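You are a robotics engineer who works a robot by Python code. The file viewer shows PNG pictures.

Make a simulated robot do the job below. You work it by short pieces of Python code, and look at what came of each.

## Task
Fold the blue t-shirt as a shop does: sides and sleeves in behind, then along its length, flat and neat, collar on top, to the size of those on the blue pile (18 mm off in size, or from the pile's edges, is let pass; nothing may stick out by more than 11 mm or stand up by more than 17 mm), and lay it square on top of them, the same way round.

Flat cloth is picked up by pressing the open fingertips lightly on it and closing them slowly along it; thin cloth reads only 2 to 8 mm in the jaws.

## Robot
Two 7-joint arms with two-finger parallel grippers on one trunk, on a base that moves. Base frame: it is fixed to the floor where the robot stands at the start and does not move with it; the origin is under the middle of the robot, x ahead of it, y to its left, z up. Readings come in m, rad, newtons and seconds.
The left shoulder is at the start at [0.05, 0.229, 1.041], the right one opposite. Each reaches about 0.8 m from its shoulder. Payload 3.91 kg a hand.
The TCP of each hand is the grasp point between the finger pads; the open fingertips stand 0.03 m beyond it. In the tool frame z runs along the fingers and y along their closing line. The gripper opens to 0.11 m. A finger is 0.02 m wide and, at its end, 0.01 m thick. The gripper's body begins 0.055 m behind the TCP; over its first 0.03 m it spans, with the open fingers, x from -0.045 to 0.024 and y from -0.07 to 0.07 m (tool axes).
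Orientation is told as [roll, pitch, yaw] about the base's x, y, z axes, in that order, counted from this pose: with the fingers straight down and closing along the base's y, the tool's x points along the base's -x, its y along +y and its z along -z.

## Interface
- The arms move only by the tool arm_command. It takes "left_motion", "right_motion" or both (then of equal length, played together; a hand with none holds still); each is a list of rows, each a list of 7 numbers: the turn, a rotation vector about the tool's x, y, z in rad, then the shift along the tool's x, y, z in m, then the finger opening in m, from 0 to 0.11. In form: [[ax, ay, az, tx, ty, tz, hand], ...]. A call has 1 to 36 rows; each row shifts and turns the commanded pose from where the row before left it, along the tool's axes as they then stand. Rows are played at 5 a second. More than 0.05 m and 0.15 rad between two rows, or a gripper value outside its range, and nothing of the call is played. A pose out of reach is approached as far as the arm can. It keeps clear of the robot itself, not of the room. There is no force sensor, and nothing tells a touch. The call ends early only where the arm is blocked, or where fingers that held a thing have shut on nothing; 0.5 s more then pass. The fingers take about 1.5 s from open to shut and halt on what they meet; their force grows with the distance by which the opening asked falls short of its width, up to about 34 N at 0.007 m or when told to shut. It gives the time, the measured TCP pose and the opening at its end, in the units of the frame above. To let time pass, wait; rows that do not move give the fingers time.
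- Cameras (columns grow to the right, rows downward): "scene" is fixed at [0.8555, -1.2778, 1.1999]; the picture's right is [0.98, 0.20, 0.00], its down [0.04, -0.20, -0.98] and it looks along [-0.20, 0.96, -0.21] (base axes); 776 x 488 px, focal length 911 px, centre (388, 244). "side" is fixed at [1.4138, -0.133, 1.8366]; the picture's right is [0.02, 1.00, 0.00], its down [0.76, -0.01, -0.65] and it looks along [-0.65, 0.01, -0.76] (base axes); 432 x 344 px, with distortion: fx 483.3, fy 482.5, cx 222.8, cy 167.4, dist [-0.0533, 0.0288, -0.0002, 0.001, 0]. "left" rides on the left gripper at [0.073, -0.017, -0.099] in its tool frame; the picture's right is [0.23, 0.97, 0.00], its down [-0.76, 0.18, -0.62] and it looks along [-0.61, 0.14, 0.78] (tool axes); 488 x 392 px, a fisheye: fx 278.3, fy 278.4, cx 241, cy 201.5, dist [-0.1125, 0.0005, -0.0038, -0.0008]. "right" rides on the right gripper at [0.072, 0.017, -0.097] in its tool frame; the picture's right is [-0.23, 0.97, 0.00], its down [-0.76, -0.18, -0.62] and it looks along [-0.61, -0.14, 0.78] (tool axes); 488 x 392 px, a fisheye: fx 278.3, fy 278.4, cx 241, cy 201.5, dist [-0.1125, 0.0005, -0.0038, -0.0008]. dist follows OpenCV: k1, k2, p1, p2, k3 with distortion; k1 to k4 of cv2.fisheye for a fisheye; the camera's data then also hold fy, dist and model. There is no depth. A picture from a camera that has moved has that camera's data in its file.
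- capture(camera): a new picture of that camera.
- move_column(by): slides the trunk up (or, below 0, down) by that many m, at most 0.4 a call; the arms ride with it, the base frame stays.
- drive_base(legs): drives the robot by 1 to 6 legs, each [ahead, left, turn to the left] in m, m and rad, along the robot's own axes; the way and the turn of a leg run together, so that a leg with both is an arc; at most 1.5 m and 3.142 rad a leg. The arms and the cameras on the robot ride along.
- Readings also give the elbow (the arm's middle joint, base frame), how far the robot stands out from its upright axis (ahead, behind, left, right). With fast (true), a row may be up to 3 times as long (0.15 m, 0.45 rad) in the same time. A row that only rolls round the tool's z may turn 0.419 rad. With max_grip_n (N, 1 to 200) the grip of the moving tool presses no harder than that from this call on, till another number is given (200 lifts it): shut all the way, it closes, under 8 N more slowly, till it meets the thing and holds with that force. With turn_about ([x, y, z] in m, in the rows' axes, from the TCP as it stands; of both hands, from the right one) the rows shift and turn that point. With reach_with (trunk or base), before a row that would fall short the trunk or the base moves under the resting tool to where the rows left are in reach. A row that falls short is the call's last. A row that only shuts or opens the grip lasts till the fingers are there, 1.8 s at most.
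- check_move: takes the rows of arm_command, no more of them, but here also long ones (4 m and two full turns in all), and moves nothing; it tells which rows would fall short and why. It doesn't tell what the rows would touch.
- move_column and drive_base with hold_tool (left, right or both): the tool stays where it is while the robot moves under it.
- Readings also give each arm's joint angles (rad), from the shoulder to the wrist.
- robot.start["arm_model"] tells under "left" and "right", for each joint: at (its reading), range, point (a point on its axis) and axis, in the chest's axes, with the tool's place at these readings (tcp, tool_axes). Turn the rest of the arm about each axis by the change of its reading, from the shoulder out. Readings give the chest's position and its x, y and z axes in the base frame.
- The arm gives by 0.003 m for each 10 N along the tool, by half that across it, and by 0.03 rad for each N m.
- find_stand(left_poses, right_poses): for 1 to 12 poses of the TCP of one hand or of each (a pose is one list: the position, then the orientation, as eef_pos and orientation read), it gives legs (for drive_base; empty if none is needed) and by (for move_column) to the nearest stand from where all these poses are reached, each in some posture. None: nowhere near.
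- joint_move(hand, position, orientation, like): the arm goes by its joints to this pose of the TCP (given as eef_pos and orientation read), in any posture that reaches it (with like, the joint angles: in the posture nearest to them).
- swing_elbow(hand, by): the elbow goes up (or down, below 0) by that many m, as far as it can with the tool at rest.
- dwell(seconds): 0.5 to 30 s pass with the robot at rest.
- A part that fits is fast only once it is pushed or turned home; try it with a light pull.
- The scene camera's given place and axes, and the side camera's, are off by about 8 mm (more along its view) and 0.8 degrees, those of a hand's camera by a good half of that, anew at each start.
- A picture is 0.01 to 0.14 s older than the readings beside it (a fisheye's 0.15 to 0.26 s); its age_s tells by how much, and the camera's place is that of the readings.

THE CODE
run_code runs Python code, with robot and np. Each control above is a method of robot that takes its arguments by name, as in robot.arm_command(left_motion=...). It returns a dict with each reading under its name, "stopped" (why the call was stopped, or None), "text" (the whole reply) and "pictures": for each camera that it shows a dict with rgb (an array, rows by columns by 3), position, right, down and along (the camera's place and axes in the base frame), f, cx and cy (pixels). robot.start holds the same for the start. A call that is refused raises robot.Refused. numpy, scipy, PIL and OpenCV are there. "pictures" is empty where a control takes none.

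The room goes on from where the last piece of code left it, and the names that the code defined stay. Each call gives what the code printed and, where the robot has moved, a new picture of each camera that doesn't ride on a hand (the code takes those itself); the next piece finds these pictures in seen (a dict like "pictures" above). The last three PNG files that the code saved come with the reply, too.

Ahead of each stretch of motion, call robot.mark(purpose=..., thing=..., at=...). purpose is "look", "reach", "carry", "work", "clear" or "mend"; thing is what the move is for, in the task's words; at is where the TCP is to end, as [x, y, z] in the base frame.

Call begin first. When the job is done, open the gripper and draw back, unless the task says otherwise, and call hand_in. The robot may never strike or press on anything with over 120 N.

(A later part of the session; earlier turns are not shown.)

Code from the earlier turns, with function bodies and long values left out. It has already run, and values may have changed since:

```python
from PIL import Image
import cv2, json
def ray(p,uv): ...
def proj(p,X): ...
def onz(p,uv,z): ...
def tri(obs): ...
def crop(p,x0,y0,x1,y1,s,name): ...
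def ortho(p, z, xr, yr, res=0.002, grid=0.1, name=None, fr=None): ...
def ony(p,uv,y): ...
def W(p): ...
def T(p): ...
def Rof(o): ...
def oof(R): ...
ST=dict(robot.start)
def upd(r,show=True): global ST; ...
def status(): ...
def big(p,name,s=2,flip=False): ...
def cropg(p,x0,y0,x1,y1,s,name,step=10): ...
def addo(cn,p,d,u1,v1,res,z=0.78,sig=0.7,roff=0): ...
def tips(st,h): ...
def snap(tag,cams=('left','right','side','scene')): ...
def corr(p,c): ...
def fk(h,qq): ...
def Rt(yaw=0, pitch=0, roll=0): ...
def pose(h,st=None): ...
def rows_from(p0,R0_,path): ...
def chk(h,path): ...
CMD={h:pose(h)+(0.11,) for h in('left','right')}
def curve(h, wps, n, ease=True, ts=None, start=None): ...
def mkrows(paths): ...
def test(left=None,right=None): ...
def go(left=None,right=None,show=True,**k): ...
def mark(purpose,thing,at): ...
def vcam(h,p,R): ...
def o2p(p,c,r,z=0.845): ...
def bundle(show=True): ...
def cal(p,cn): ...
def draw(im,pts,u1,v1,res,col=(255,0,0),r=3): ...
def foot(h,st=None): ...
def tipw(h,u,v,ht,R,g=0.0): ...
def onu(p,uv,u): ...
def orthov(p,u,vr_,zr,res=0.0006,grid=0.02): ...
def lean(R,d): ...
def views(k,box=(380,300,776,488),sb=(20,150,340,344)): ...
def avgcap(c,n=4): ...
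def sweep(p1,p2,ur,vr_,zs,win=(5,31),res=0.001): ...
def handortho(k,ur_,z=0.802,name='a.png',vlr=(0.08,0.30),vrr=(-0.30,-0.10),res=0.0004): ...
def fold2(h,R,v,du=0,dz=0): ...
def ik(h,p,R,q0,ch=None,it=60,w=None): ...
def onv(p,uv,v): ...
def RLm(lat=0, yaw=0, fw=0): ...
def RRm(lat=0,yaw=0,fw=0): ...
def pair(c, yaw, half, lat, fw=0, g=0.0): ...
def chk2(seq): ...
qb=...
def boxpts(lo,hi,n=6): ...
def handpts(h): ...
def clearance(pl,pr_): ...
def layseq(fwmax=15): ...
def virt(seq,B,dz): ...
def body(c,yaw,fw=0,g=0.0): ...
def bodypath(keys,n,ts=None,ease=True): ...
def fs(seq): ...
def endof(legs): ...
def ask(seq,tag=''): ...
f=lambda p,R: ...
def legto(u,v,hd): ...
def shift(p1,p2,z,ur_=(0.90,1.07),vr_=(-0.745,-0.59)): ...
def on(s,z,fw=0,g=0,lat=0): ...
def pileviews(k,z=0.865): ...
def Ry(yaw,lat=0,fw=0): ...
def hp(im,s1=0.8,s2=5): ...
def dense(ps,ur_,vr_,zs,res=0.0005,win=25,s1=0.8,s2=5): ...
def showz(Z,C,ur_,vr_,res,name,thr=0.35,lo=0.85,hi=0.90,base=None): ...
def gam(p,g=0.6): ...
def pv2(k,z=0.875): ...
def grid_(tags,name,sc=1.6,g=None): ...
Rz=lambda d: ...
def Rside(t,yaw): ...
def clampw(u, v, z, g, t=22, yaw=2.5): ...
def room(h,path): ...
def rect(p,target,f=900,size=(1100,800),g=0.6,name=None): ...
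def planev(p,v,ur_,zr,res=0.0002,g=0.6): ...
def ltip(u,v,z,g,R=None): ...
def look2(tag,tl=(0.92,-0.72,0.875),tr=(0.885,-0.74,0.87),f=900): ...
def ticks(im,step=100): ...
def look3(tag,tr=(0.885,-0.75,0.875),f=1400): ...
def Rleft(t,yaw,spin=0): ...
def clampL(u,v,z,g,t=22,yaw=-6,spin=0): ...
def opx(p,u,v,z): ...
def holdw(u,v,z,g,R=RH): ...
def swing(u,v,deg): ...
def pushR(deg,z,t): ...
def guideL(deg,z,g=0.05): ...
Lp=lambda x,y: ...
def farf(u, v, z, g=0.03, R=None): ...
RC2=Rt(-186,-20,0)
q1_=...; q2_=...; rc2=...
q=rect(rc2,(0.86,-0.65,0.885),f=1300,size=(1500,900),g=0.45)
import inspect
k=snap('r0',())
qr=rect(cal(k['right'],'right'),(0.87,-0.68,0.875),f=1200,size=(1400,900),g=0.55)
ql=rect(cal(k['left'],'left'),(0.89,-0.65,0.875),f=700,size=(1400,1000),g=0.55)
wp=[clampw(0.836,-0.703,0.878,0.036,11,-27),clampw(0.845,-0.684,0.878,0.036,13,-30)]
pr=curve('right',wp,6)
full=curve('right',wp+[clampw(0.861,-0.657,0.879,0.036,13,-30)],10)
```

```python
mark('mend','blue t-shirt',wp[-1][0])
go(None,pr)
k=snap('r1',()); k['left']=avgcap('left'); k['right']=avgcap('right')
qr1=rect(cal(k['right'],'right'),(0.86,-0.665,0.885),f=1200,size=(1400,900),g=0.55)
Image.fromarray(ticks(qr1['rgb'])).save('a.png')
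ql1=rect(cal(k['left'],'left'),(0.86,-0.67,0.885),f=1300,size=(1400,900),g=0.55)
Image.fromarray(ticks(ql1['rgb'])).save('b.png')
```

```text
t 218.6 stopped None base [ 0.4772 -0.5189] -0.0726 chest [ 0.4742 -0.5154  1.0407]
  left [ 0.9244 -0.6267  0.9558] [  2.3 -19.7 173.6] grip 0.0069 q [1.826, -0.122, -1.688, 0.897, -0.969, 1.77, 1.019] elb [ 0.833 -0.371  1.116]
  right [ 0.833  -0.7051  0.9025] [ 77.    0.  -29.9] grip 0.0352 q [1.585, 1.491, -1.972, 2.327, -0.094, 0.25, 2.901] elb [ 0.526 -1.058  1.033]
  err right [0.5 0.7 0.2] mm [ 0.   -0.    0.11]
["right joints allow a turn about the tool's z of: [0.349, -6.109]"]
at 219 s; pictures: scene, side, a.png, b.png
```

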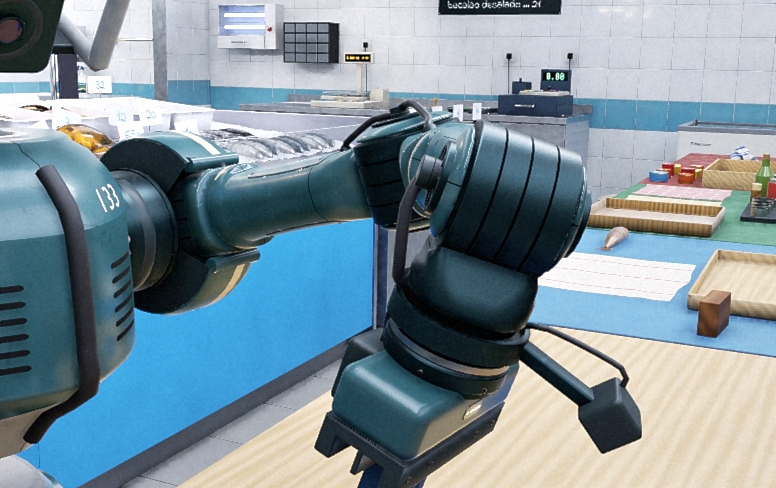

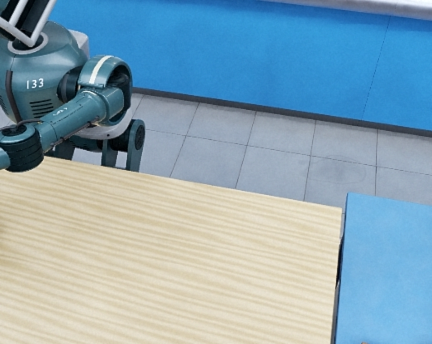

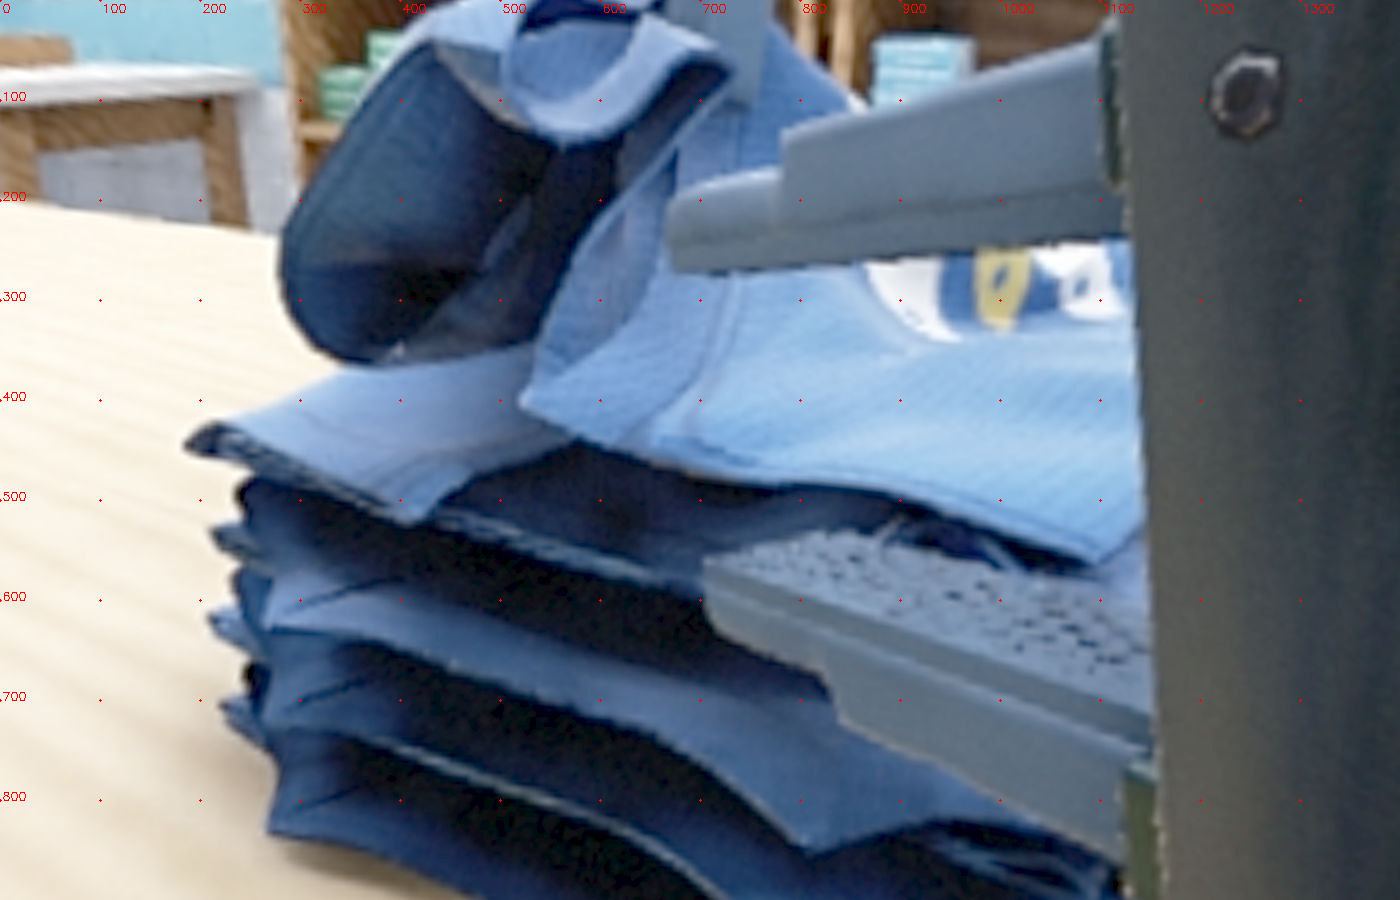

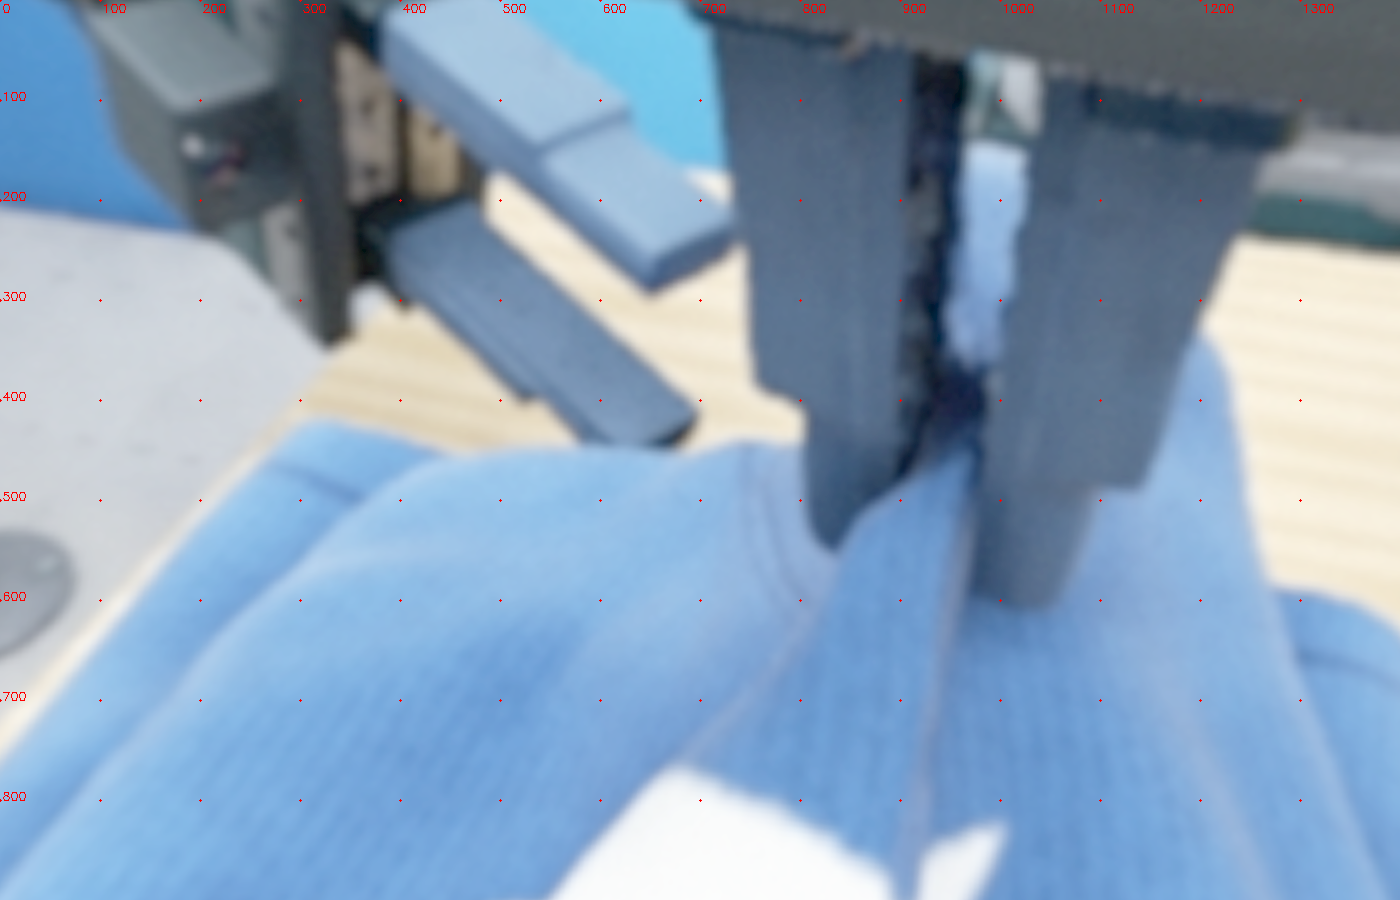

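```python
print(tri([(qr,(468,370)),(qr1,(522,403))]))
X,_=tri([(qr,(468,370)),(qr1,(522,403))]);print(T(X))
X,e=tri([(qr,(905,487)),(qr1,(1097,562))]);print('C',T(X),e)
wp=[clampw(0.865,-0.656,0.880,0.036,13,-30)]
pr=curve('right',wp,5)
print(test(None,pr),clearance([CMD['left']]*len(pr),pr))
mark('mend','blue t-shirt',wp[-1][0])
go(None,pr)
k=snap('r2',()); k['left']=avgcap('left'); k['right']=avgcap('right')
qr2=rect(cal(k['right'],'right'),(0.86,-0.665,0.885),f=1200,size=(1400,900),g=0.55)
Image.fromarray(ticks(qr2['rgb'])).save('a.png')
ql2=rect(cal(k['left'],'left'),(0.86,-0.67,0.885),f=1300,size=(1400,900),g=0.55)
Image.fromarray(ticks(ql2['rgb'])).save('b.png')
```

```text
(array([ 0.68110873, -0.81857116,  0.88741651]), [array([ 3.4, -7.3]), array([-3.7,  9.2])])
[ 0.85449167 -0.6354619   0.88741651]
C [ 0.8729396  -0.72084674  0.87546093] [array([-1.1,  2.3]), array([ 1.2, -2.7])]
every row is in reach [0.037, 0.033, 0.03, 0.026, 0.023]
t 219.9 stopped None base [ 0.4772 -0.5189] -0.0726 chest [ 0.4742 -0.5154  1.0412]
  left [ 0.9245 -0.6268  0.956 ] [  2.3 -19.7 173.6] grip 0.0069 q [1.826, -0.122, -1.688, 0.897, -0.969, 1.77, 1.019] elb [ 0.833 -0.371  1.116]
  right [ 0.8532 -0.6774  0.904 ] [ 76.9   0.  -29.8] grip 0.0352 q [1.611, 1.351, -1.99, 2.299, 0.126, 0.15, 2.726] elb [ 0.569 -1.052  1.037]
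  err right [ 0.8  0.4 -0.3] mm [-0.09  0.05  0.17]
["right joints allow a turn about the tool's z of: [1.047, -6.283]"]
at 220 s; pictures: scene, side, a.png, b.png
```

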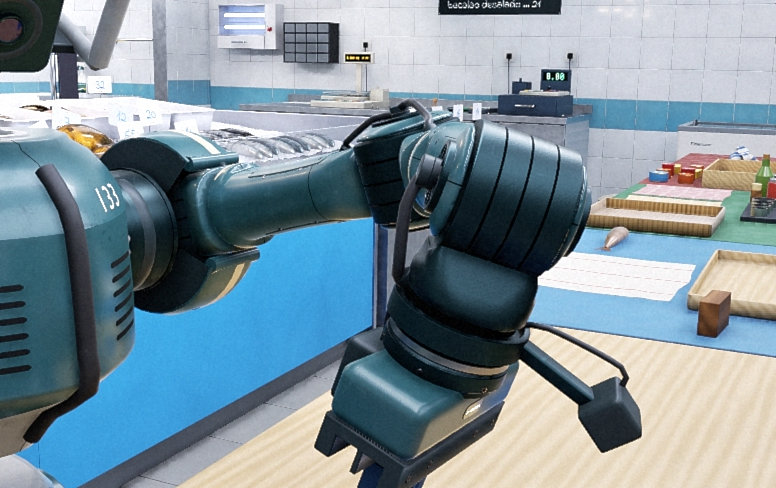

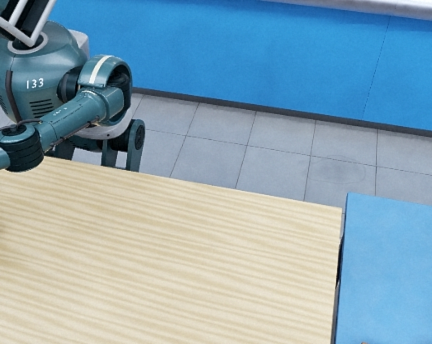

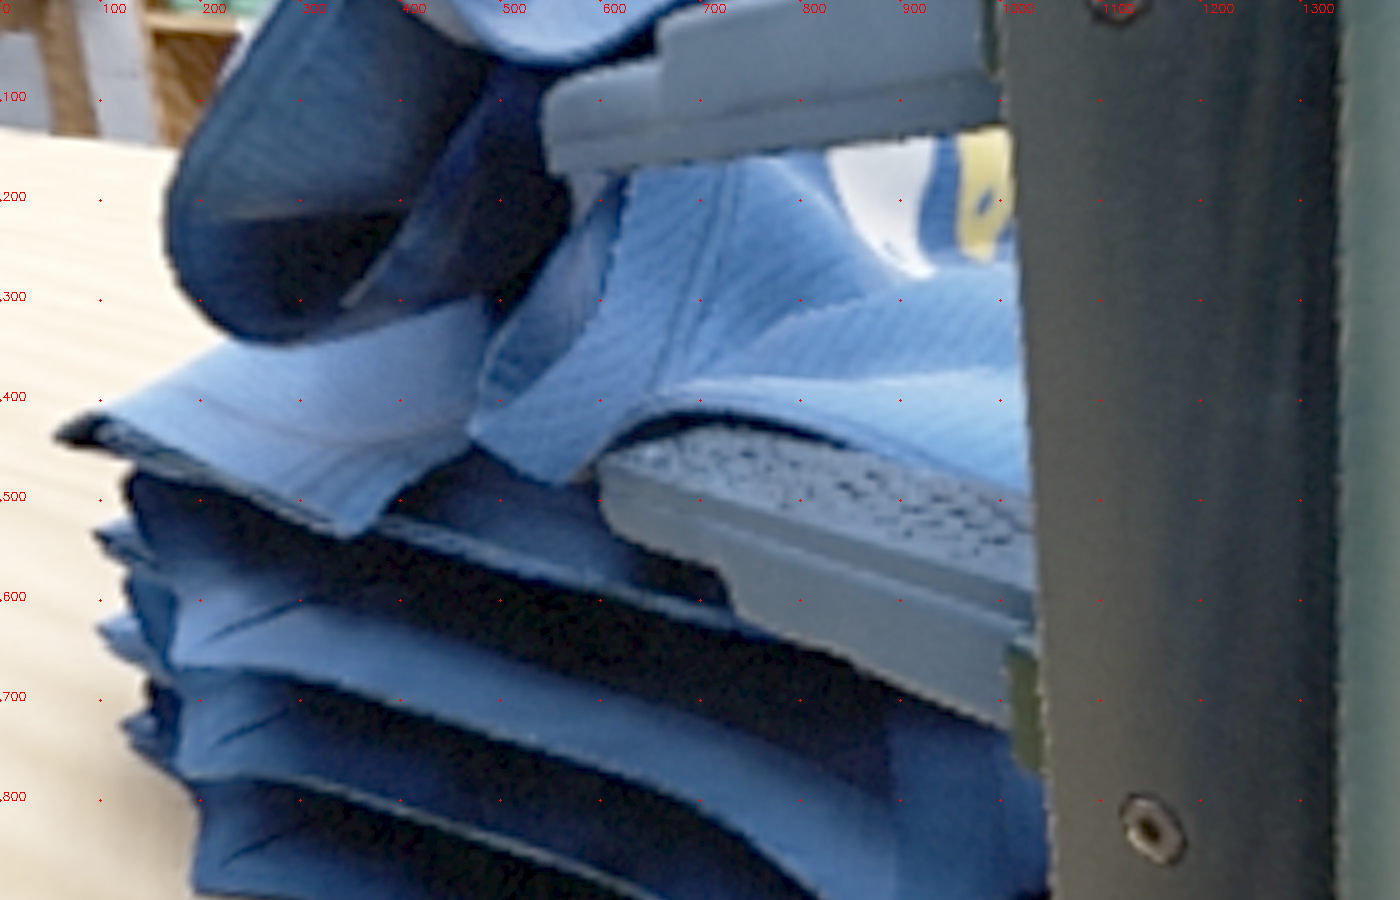

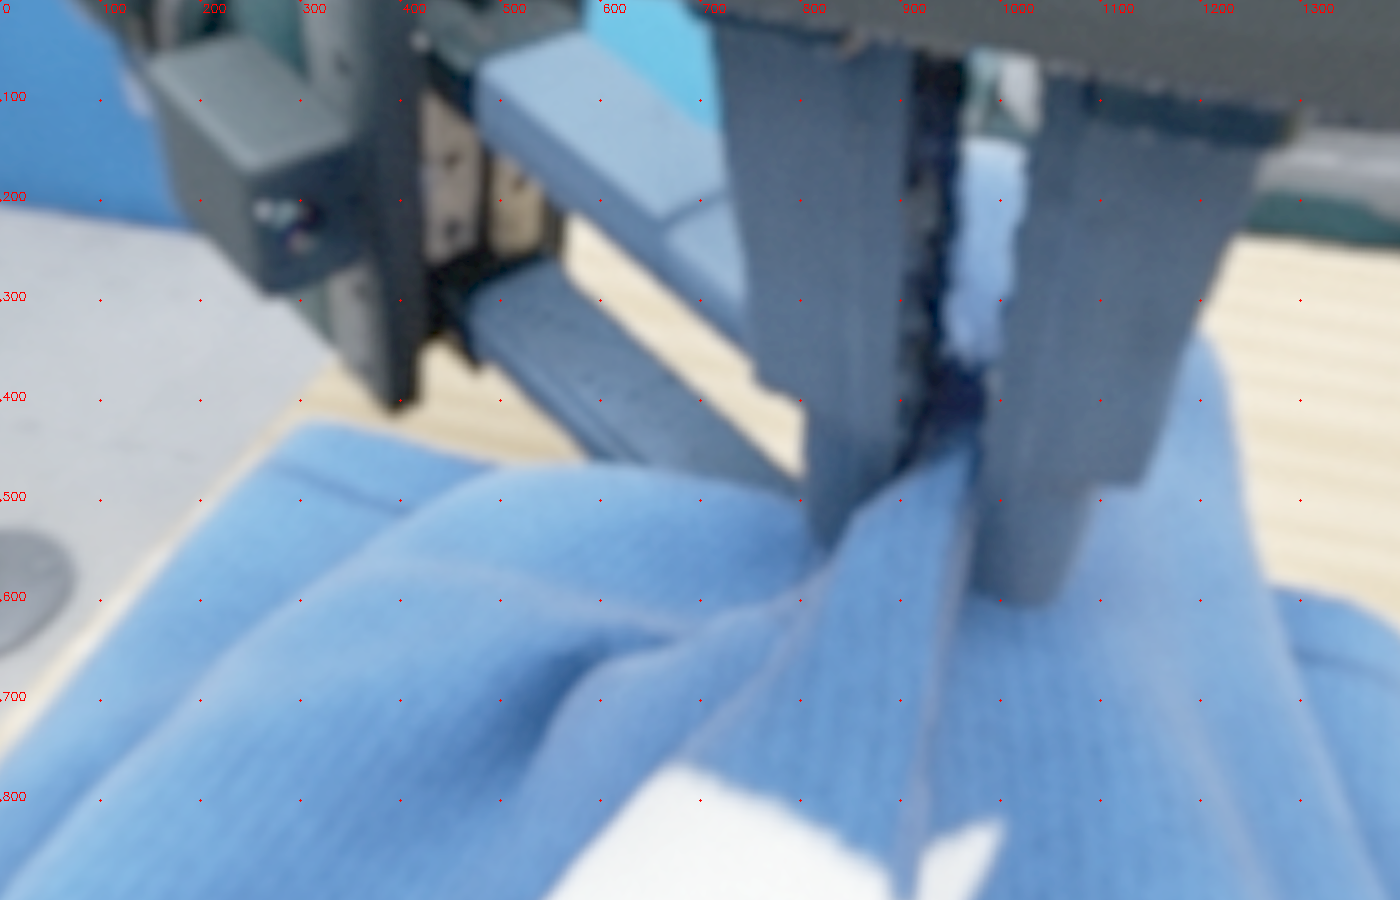

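```python
qa=rect(cal(k['right'],'right'),(0.865,-0.657,0.895),f=2000,size=(1400,1100),g=0.5)
im=ticks(qa['rgb'])
def fing(h):
    p,R=pose(h);g=ST[h+'_grip_width'];out={}
    for s in(-1,1):
        for sx in(-1,1):
            for zz in(0.03,0.0):
                out[(s,sx,zz)]=p+R[:,1]*s*g/2+R[:,0]*sx*0.01+R[:,2]*zz
    return out
F=fing('right')
for kk,v in F.items():
    uv=proj(qa,W(v));print(kk,v.round(4),uv.round());cv2.circle(im,tuple(int(x) for x in uv),4,(255,255,0),-1)
Image.fromarray(im).save('a.png')
im=ticks(ql2['rgb'])
for kk,v in F.items():
    uv=proj(ql2,W(v));cv2.circle(im,tuple(int(x) for x in uv),4,(255,255,0),-1)
Image.fromarray(im).save('b.png')
```

```text
(-1, -1, 0.03) [ 0.8744 -0.6605  0.8801] [789. 691.]
(-1, -1, 0.0) [ 0.8599 -0.6858  0.8869] [1034.  748.]
(-1, 1, 0.03) [ 0.8571 -0.6505  0.8801] [579. 750.]
(-1, 1, 0.0) [ 0.8425 -0.6759  0.8869] [802. 823.]
(1, -1, 0.03) [ 0.8784 -0.6535  0.9143] [738. 263.]
(1, -1, 0.0) [ 0.8639 -0.6789  0.9211] [984. 242.]
(1, 1, 0.03) [ 0.861  -0.6436  0.9143] [515. 294.]
(1, 1, 0.0) [ 0.8465 -0.6689  0.9211] [736. 278.]
at 220 s; pictures: a.png, b.png
```

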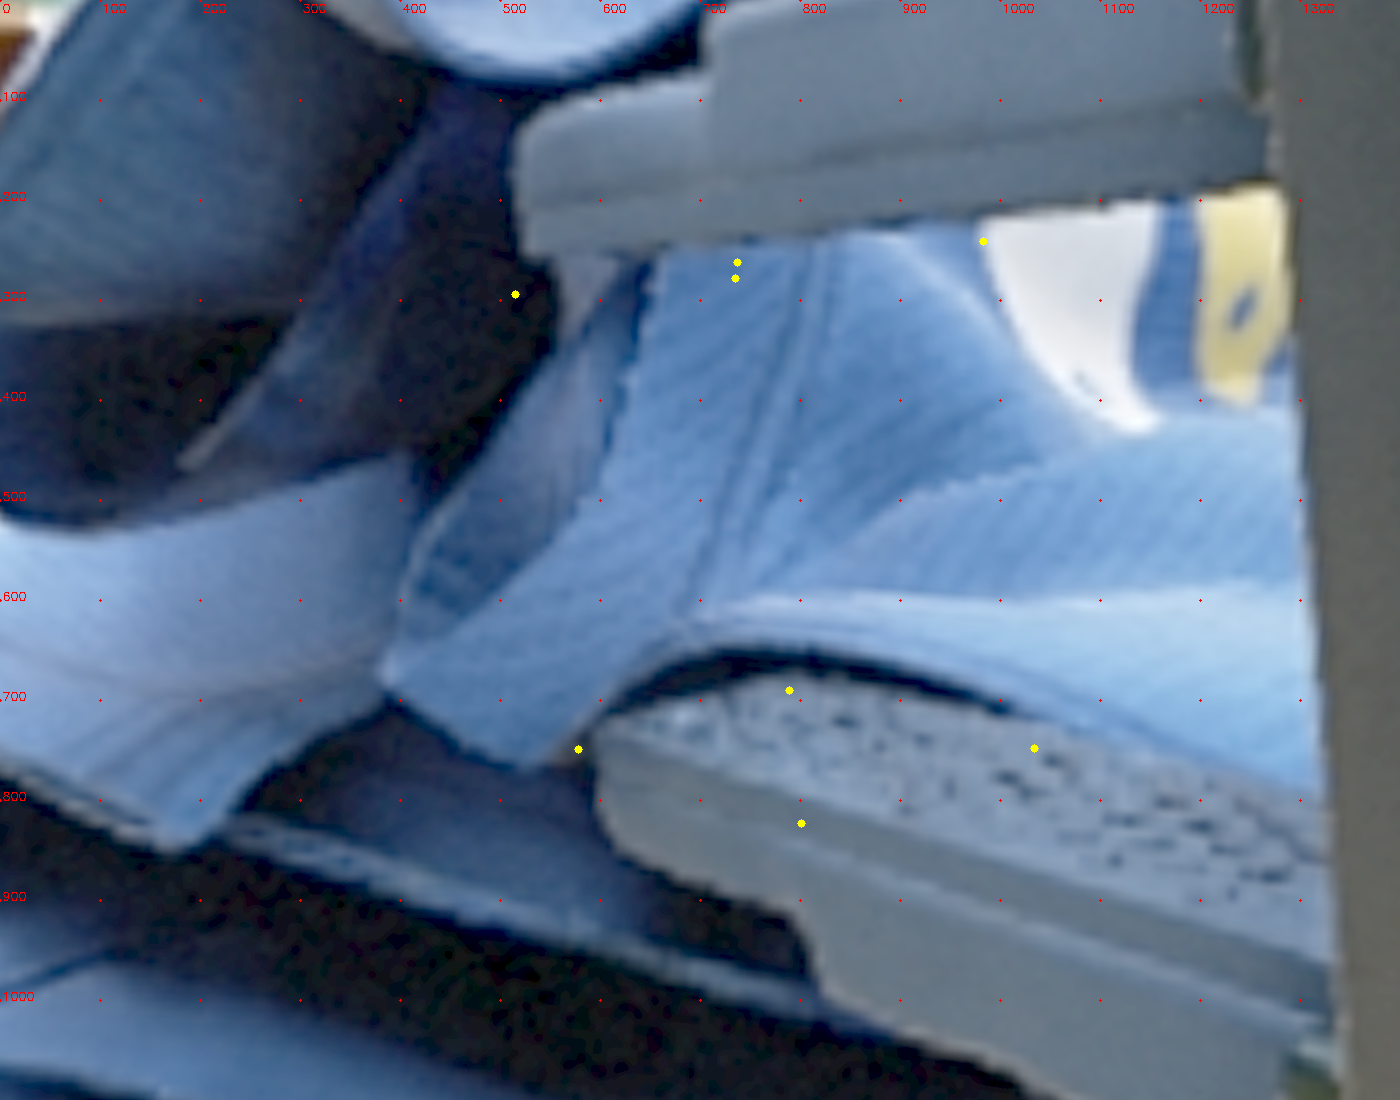

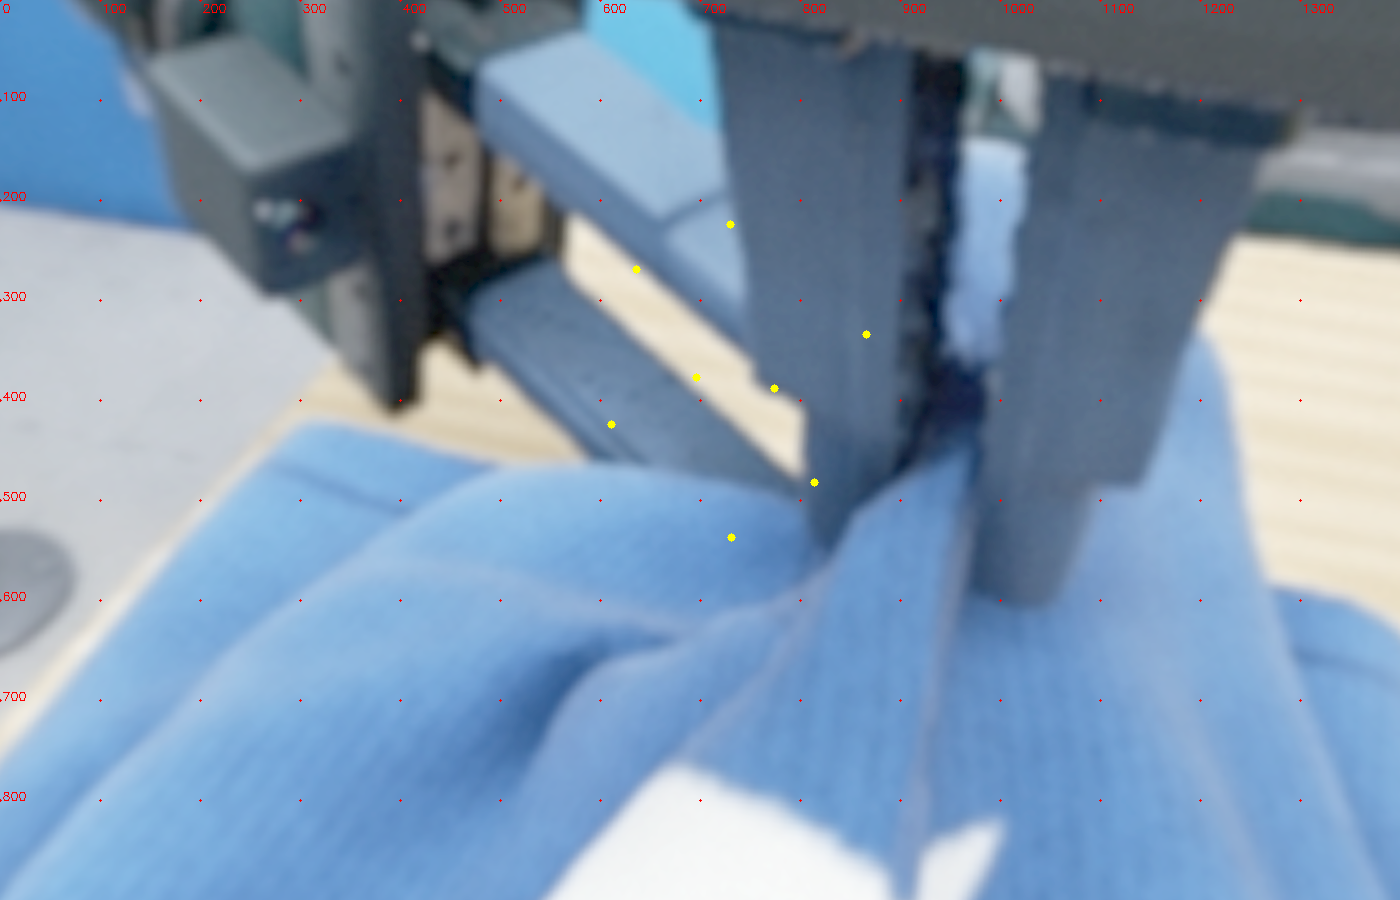

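```python
pr=curve('right',[clampw(0.863,-0.659,0.876,0.036,13,-30)],5)
pl=curve('left',[ltip(0.916,-0.628,0.941,0,RC2)],5)
print(test(pl,pr),clearance(pl,pr))
mark('mend','blue t-shirt',pr[-1][0])
go(pl,pr)
def look4(tag,tr=(0.865,-0.657,0.895),f=1600):
    global qa,qb
    k=snap(tag,()); k['left']=avgcap('left'); k['right']=avgcap('right')
    qa=rect(cal(k['right'],'right'),tr,f=f,size=(1400,1000),g=0.5);Image.fromarray(ticks(qa['rgb'])).save('a.png')
    qb=rect(cal(k['left'],'left'),(tr[0],tr[1]-0.01,tr[2]-0.01),f=1100,size=(1400,900),g=0.55);Image.fromarray(ticks(qb['rgb'])).save('b.png')
    k['qa']=qa;k['qb']=qb
    return k
k=look4('r3')
```

```text
every row is in reach [0.023, 0.023, 0.024, 0.025, 0.027]
t 221.6 stopped None base [ 0.4772 -0.5189] -0.0726 chest [ 0.4742 -0.5155  1.0412]
  left [ 0.9262 -0.6278  0.9687] [  2.3 -19.7 173.6] grip 0.0069 q [1.843, -0.136, -1.679, 0.859, -0.962, 1.798, 1.009] elb [ 0.829 -0.374  1.121]
  right [ 0.8511 -0.6811  0.9009] [ 77.    0.  -29.8] grip 0.0352 q [1.592, 1.365, -1.983, 2.299, 0.127, 0.162, 2.71] elb [ 0.565 -1.052  1.035]
  err left [-0.1  0.2 -0.5] mm [-0.13 -0.16 -0.01]
  err right [ 0.7 -0.3  0.6] mm [ 0.   -0.    0.17]
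["left joints allow a turn about the tool's z of: [4.014, -2.094]", "right joints allow a turn about the tool's z of: [1.047, -6.283]"]
at 222 s; pictures: scene, side, a.png, b.png
```

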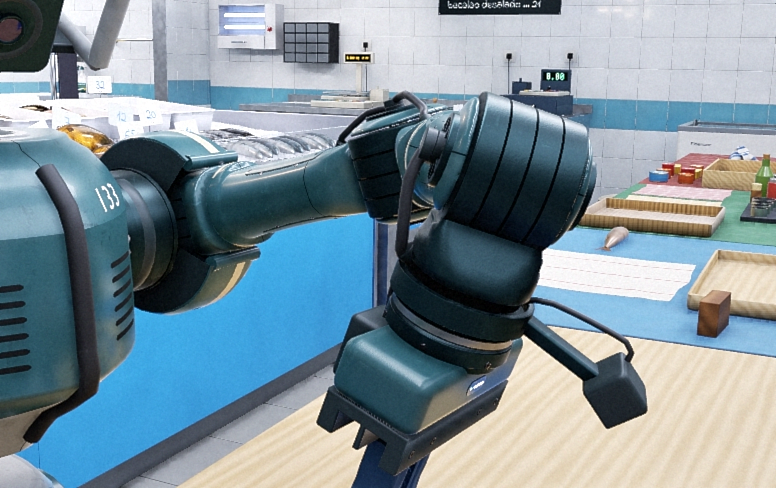

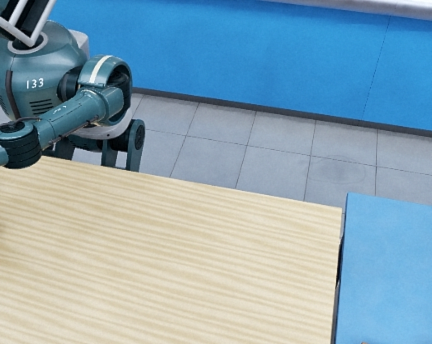

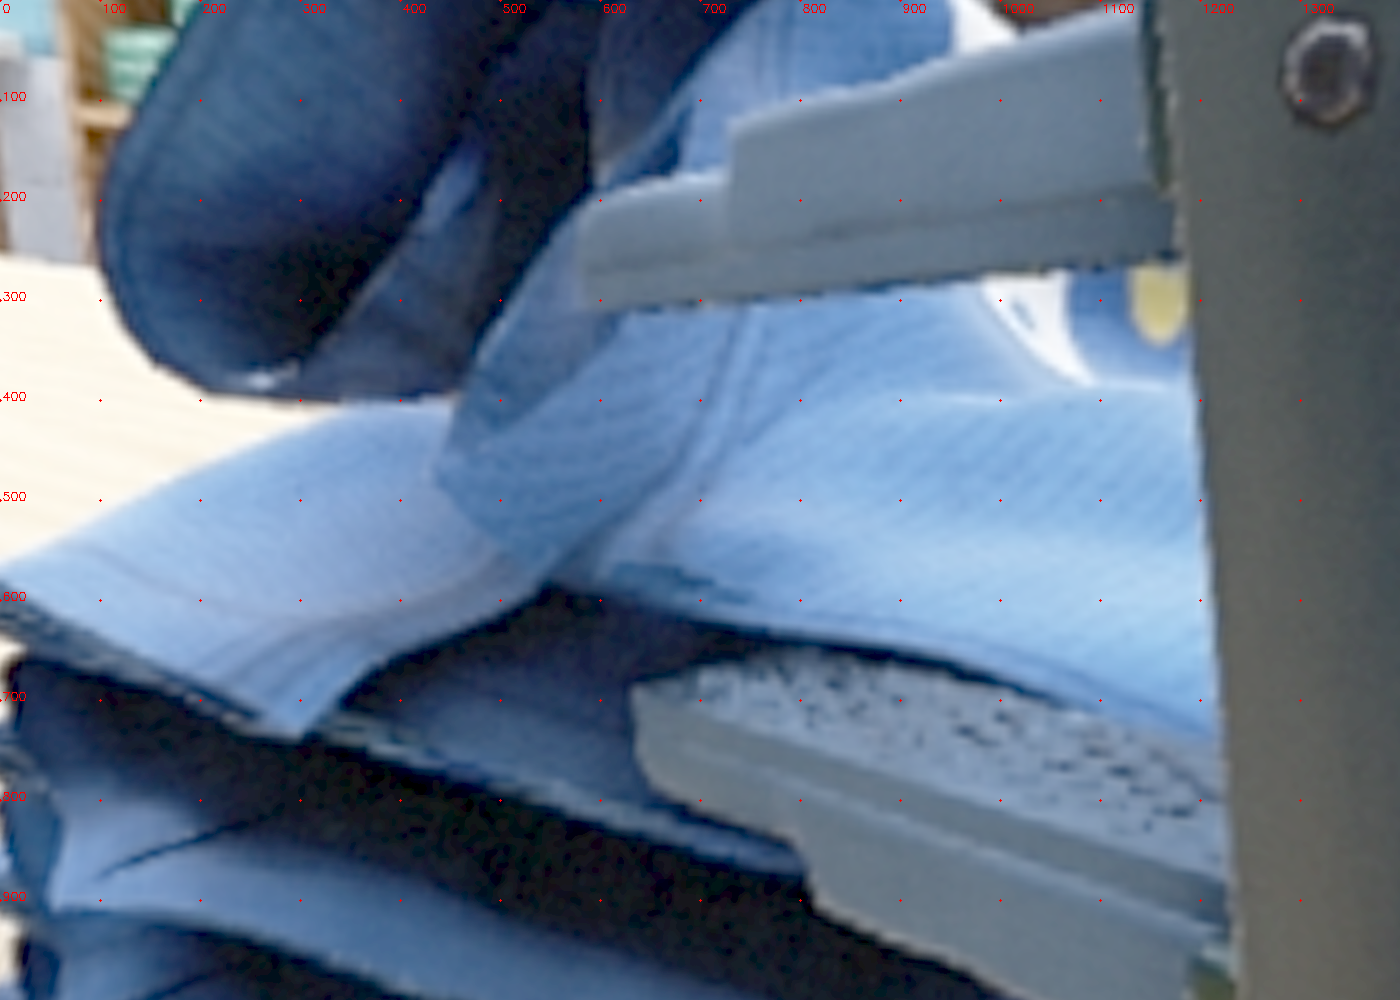

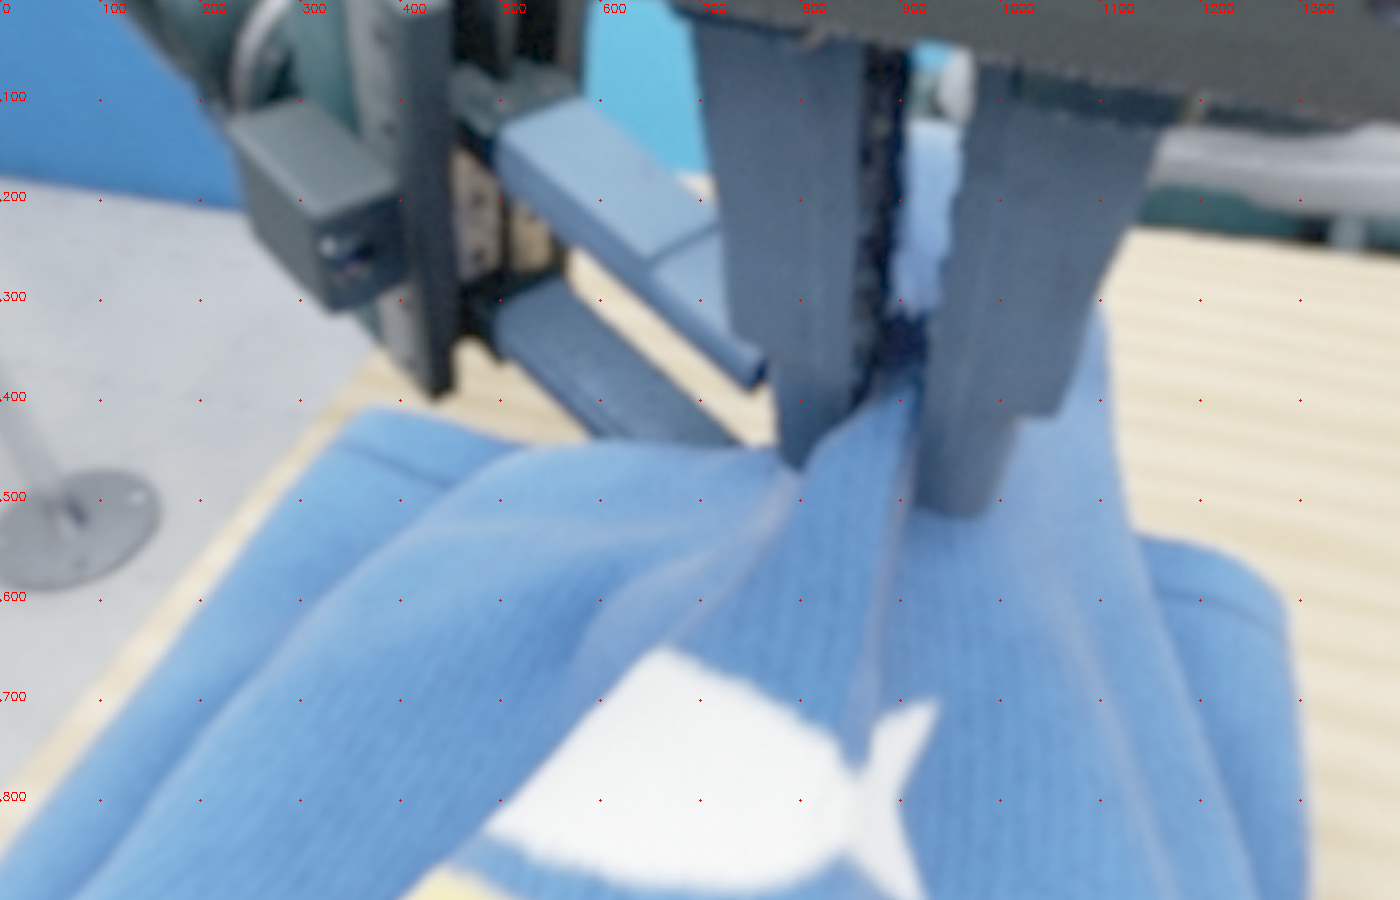

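```python
F=fing('right')
for kk,v in F.items():
    print(kk,v.round(4),proj(qa,W(v)).round(),proj(qb,W(v)).round())
def curvetri(qa,ptsa,qb,curveb,offb=(0,0),offa=(0,0)):
    cb=np.array(curveb,float)+offb
    out=[]
    for uv in ptsa:
        d=ray(qa,np.array(uv,float)+offa)[0];ts=np.arange(0.08,0.35,0.0002);X=qa['position']+ts[:,None]*d
        pb=proj(qb,X);yy=np.interp(pb[:,0],cb[:,0],cb[:,1]);i=np.argmin(abs(pb[:,1]-yy))
        out.append(T(X[i]));print(uv,T(X[i]).round(4),pb[i].round())
    return np.array(out)
E=curvetri(qa,[(545,582),(650,605),(800,635),(950,662),(1100,715)],qb,[(500,452),(560,443),(620,442),(700,447),(775,450),(850,450)])
```

```text
(-1, -1, 0.03) [ 0.8724 -0.6641  0.877 ] [795. 656.] [704. 505.]
(-1, -1, 0.0) [ 0.8578 -0.6895  0.8838] [993. 703.] [608. 414.]
(-1, 1, 0.03) [ 0.855  -0.6542  0.877 ] [625. 702.] [770. 458.]
(-1, 1, 0.0) [ 0.8405 -0.6795  0.8838] [805. 762.] [676. 373.]
(1, -1, 0.03) [ 0.8763 -0.6572  0.9113] [755. 313.] [735. 392.]
(1, -1, 0.0) [ 0.8618 -0.6826  0.918 ] [952. 297.] [625. 295.]
(1, 1, 0.03) [ 0.8589 -0.6473  0.9113] [578. 337.] [809. 345.]
(1, 1, 0.0) [ 0.8444 -0.6727  0.918 ] [754. 325.] [700. 255.]
(545, 582) [ 0.8591 -0.6426  0.8859] [823. 450.]
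(650, 605) [ 0.861  -0.6536  0.8848] [768. 450.]
(800, 635) [ 0.8632 -0.6687  0.8839] [694. 447.]
(950, 662) [ 0.8651 -0.683   0.8833] [626. 442.]
(1100, 715) [ 0.8661 -0.6969  0.8807] [563. 443.]
at 222 s; pictures: none, as the robot has not moved
```

```python
pr=curve('right',[clampw(0.8695,-0.650,0.8755,0.036,12,-31)],4)
print(test(None,pr),clearance([CMD['left']]*4,pr))
mark('mend','blue t-shirt',pr[-1][0])
go(None,pr)
k=look4('r4')
F=fing('right')
for kk,v in F.items():
    print(kk,v.round(4),proj(qa,W(v)).round(),proj(qb,W(v)).round())
```

```text
every row is in reach [0.026, 0.024, 0.024, 0.023]
t 222.9 stopped None base [ 0.4771 -0.519 ] -0.0726 chest [ 0.4737 -0.5157  1.0413]
  left [ 0.9259 -0.6279  0.9687] [  2.3 -19.7 173.6] grip 0.0069 q [1.843, -0.136, -1.679, 0.86, -0.962, 1.798, 1.009] elb [ 0.829 -0.374  1.121]
  right [ 0.8564 -0.6715  0.8991] [ 77.8  -0.1 -30.8] grip 0.0352 q [1.445, 1.333, -1.84, 2.295, 0.209, 0.115, 2.618] elb [ 0.574 -1.051  1.025]
  err right [ 0.1  0.5 -0.2] mm [-0.22  0.    0.2 ]
["right joints allow a turn about the tool's z of: [1.222, -6.283]"]
(-1, -1, 0.03) [ 0.8781 -0.6546  0.8756] [732. 638.] [742. 539.]
(-1, -1, 0.0) [ 0.8631 -0.6798  0.8819] [928. 683.] [644. 444.]
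(-1, 1, 0.03) [ 0.861  -0.6444  0.8755] [563. 686.] [809. 490.]
(-1, 1, 0.0) [ 0.8459 -0.6695  0.8819] [742. 744.] [712. 402.]
(1, -1, 0.03) [ 0.8819 -0.6482  0.91  ] [691. 296.] [777. 426.]
(1, -1, 0.0) [ 0.8669 -0.6734  0.9163] [886. 279.] [664. 325.]
(1, 1, 0.03) [ 0.8647 -0.6379  0.9099] [512. 321.] [852. 377.]
(1, 1, 0.0) [ 0.8497 -0.6631  0.9163] [689. 308.] [740. 284.]
at 223 s; pictures: scene, side, a.png, b.png
```

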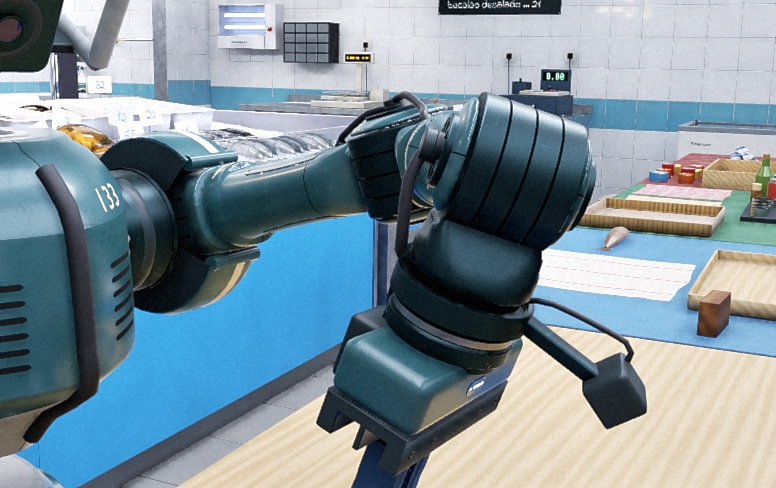

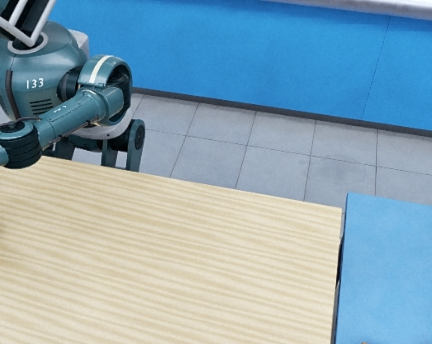

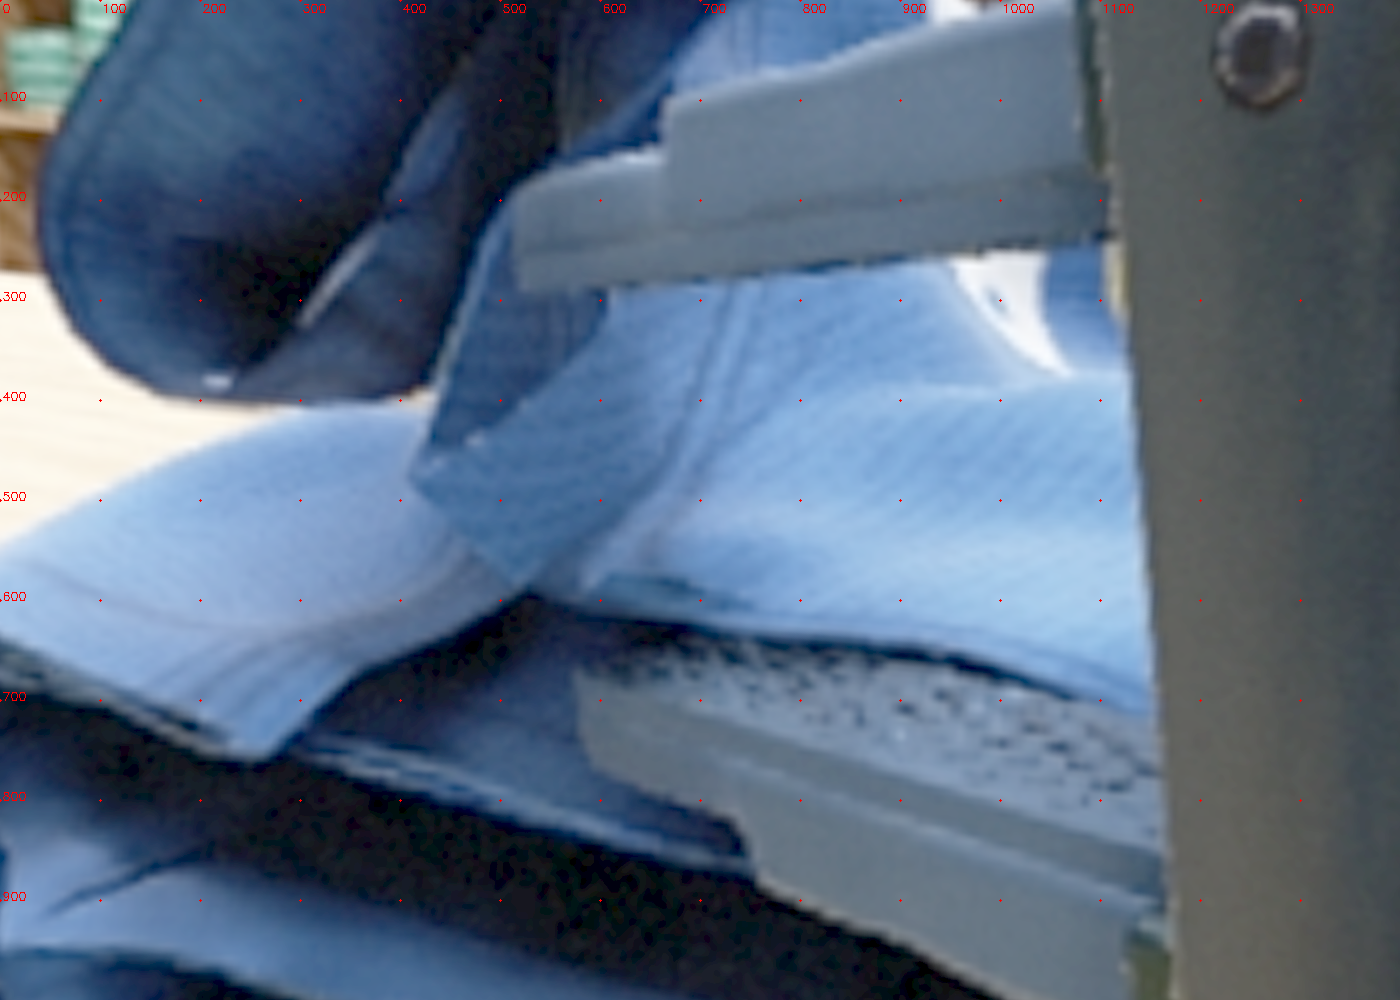

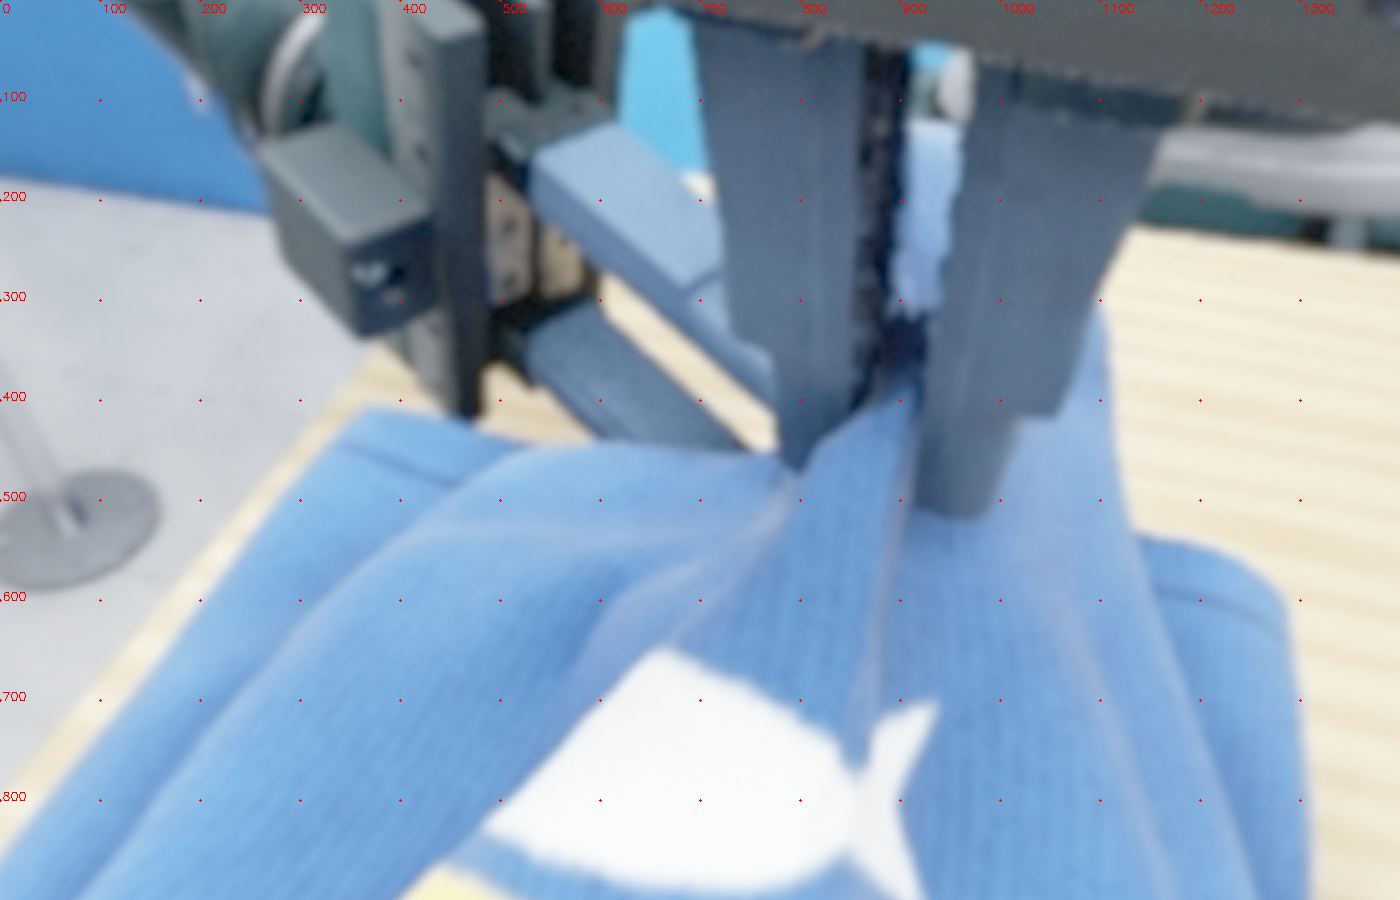

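```python
p,R,g=CMD['right']
pr=[(p,R,x) for x in (0.028,0.02,0.012,0.0,0.0)]
mark('mend','blue t-shirt',p)
go(None,pr)
k=look4('r5')
```

```text
t 225.2 stopped None base [ 0.4772 -0.5189] -0.0726 chest [ 0.474  -0.5156  1.0412]
  left [ 0.9262 -0.6278  0.9685] [  2.3 -19.7 173.6] grip 0.0069 q [1.843, -0.136, -1.679, 0.86, -0.962, 1.798, 1.009] elb [ 0.829 -0.374  1.121]
  right [ 0.8568 -0.6713  0.8996] [ 77.9   0.2 -30.9] grip 0.0025 q [1.443, 1.333, -1.836, 2.297, 0.213, 0.115, 2.62] elb [ 0.574 -1.05   1.024]
  err right [0.5 0.7 0.3] mm [0.05 0.24 0.14]
["right joints allow a turn about the tool's z of: [1.222, -6.283]"]
at 225 s; pictures: scene, side, a.png, b.png
```

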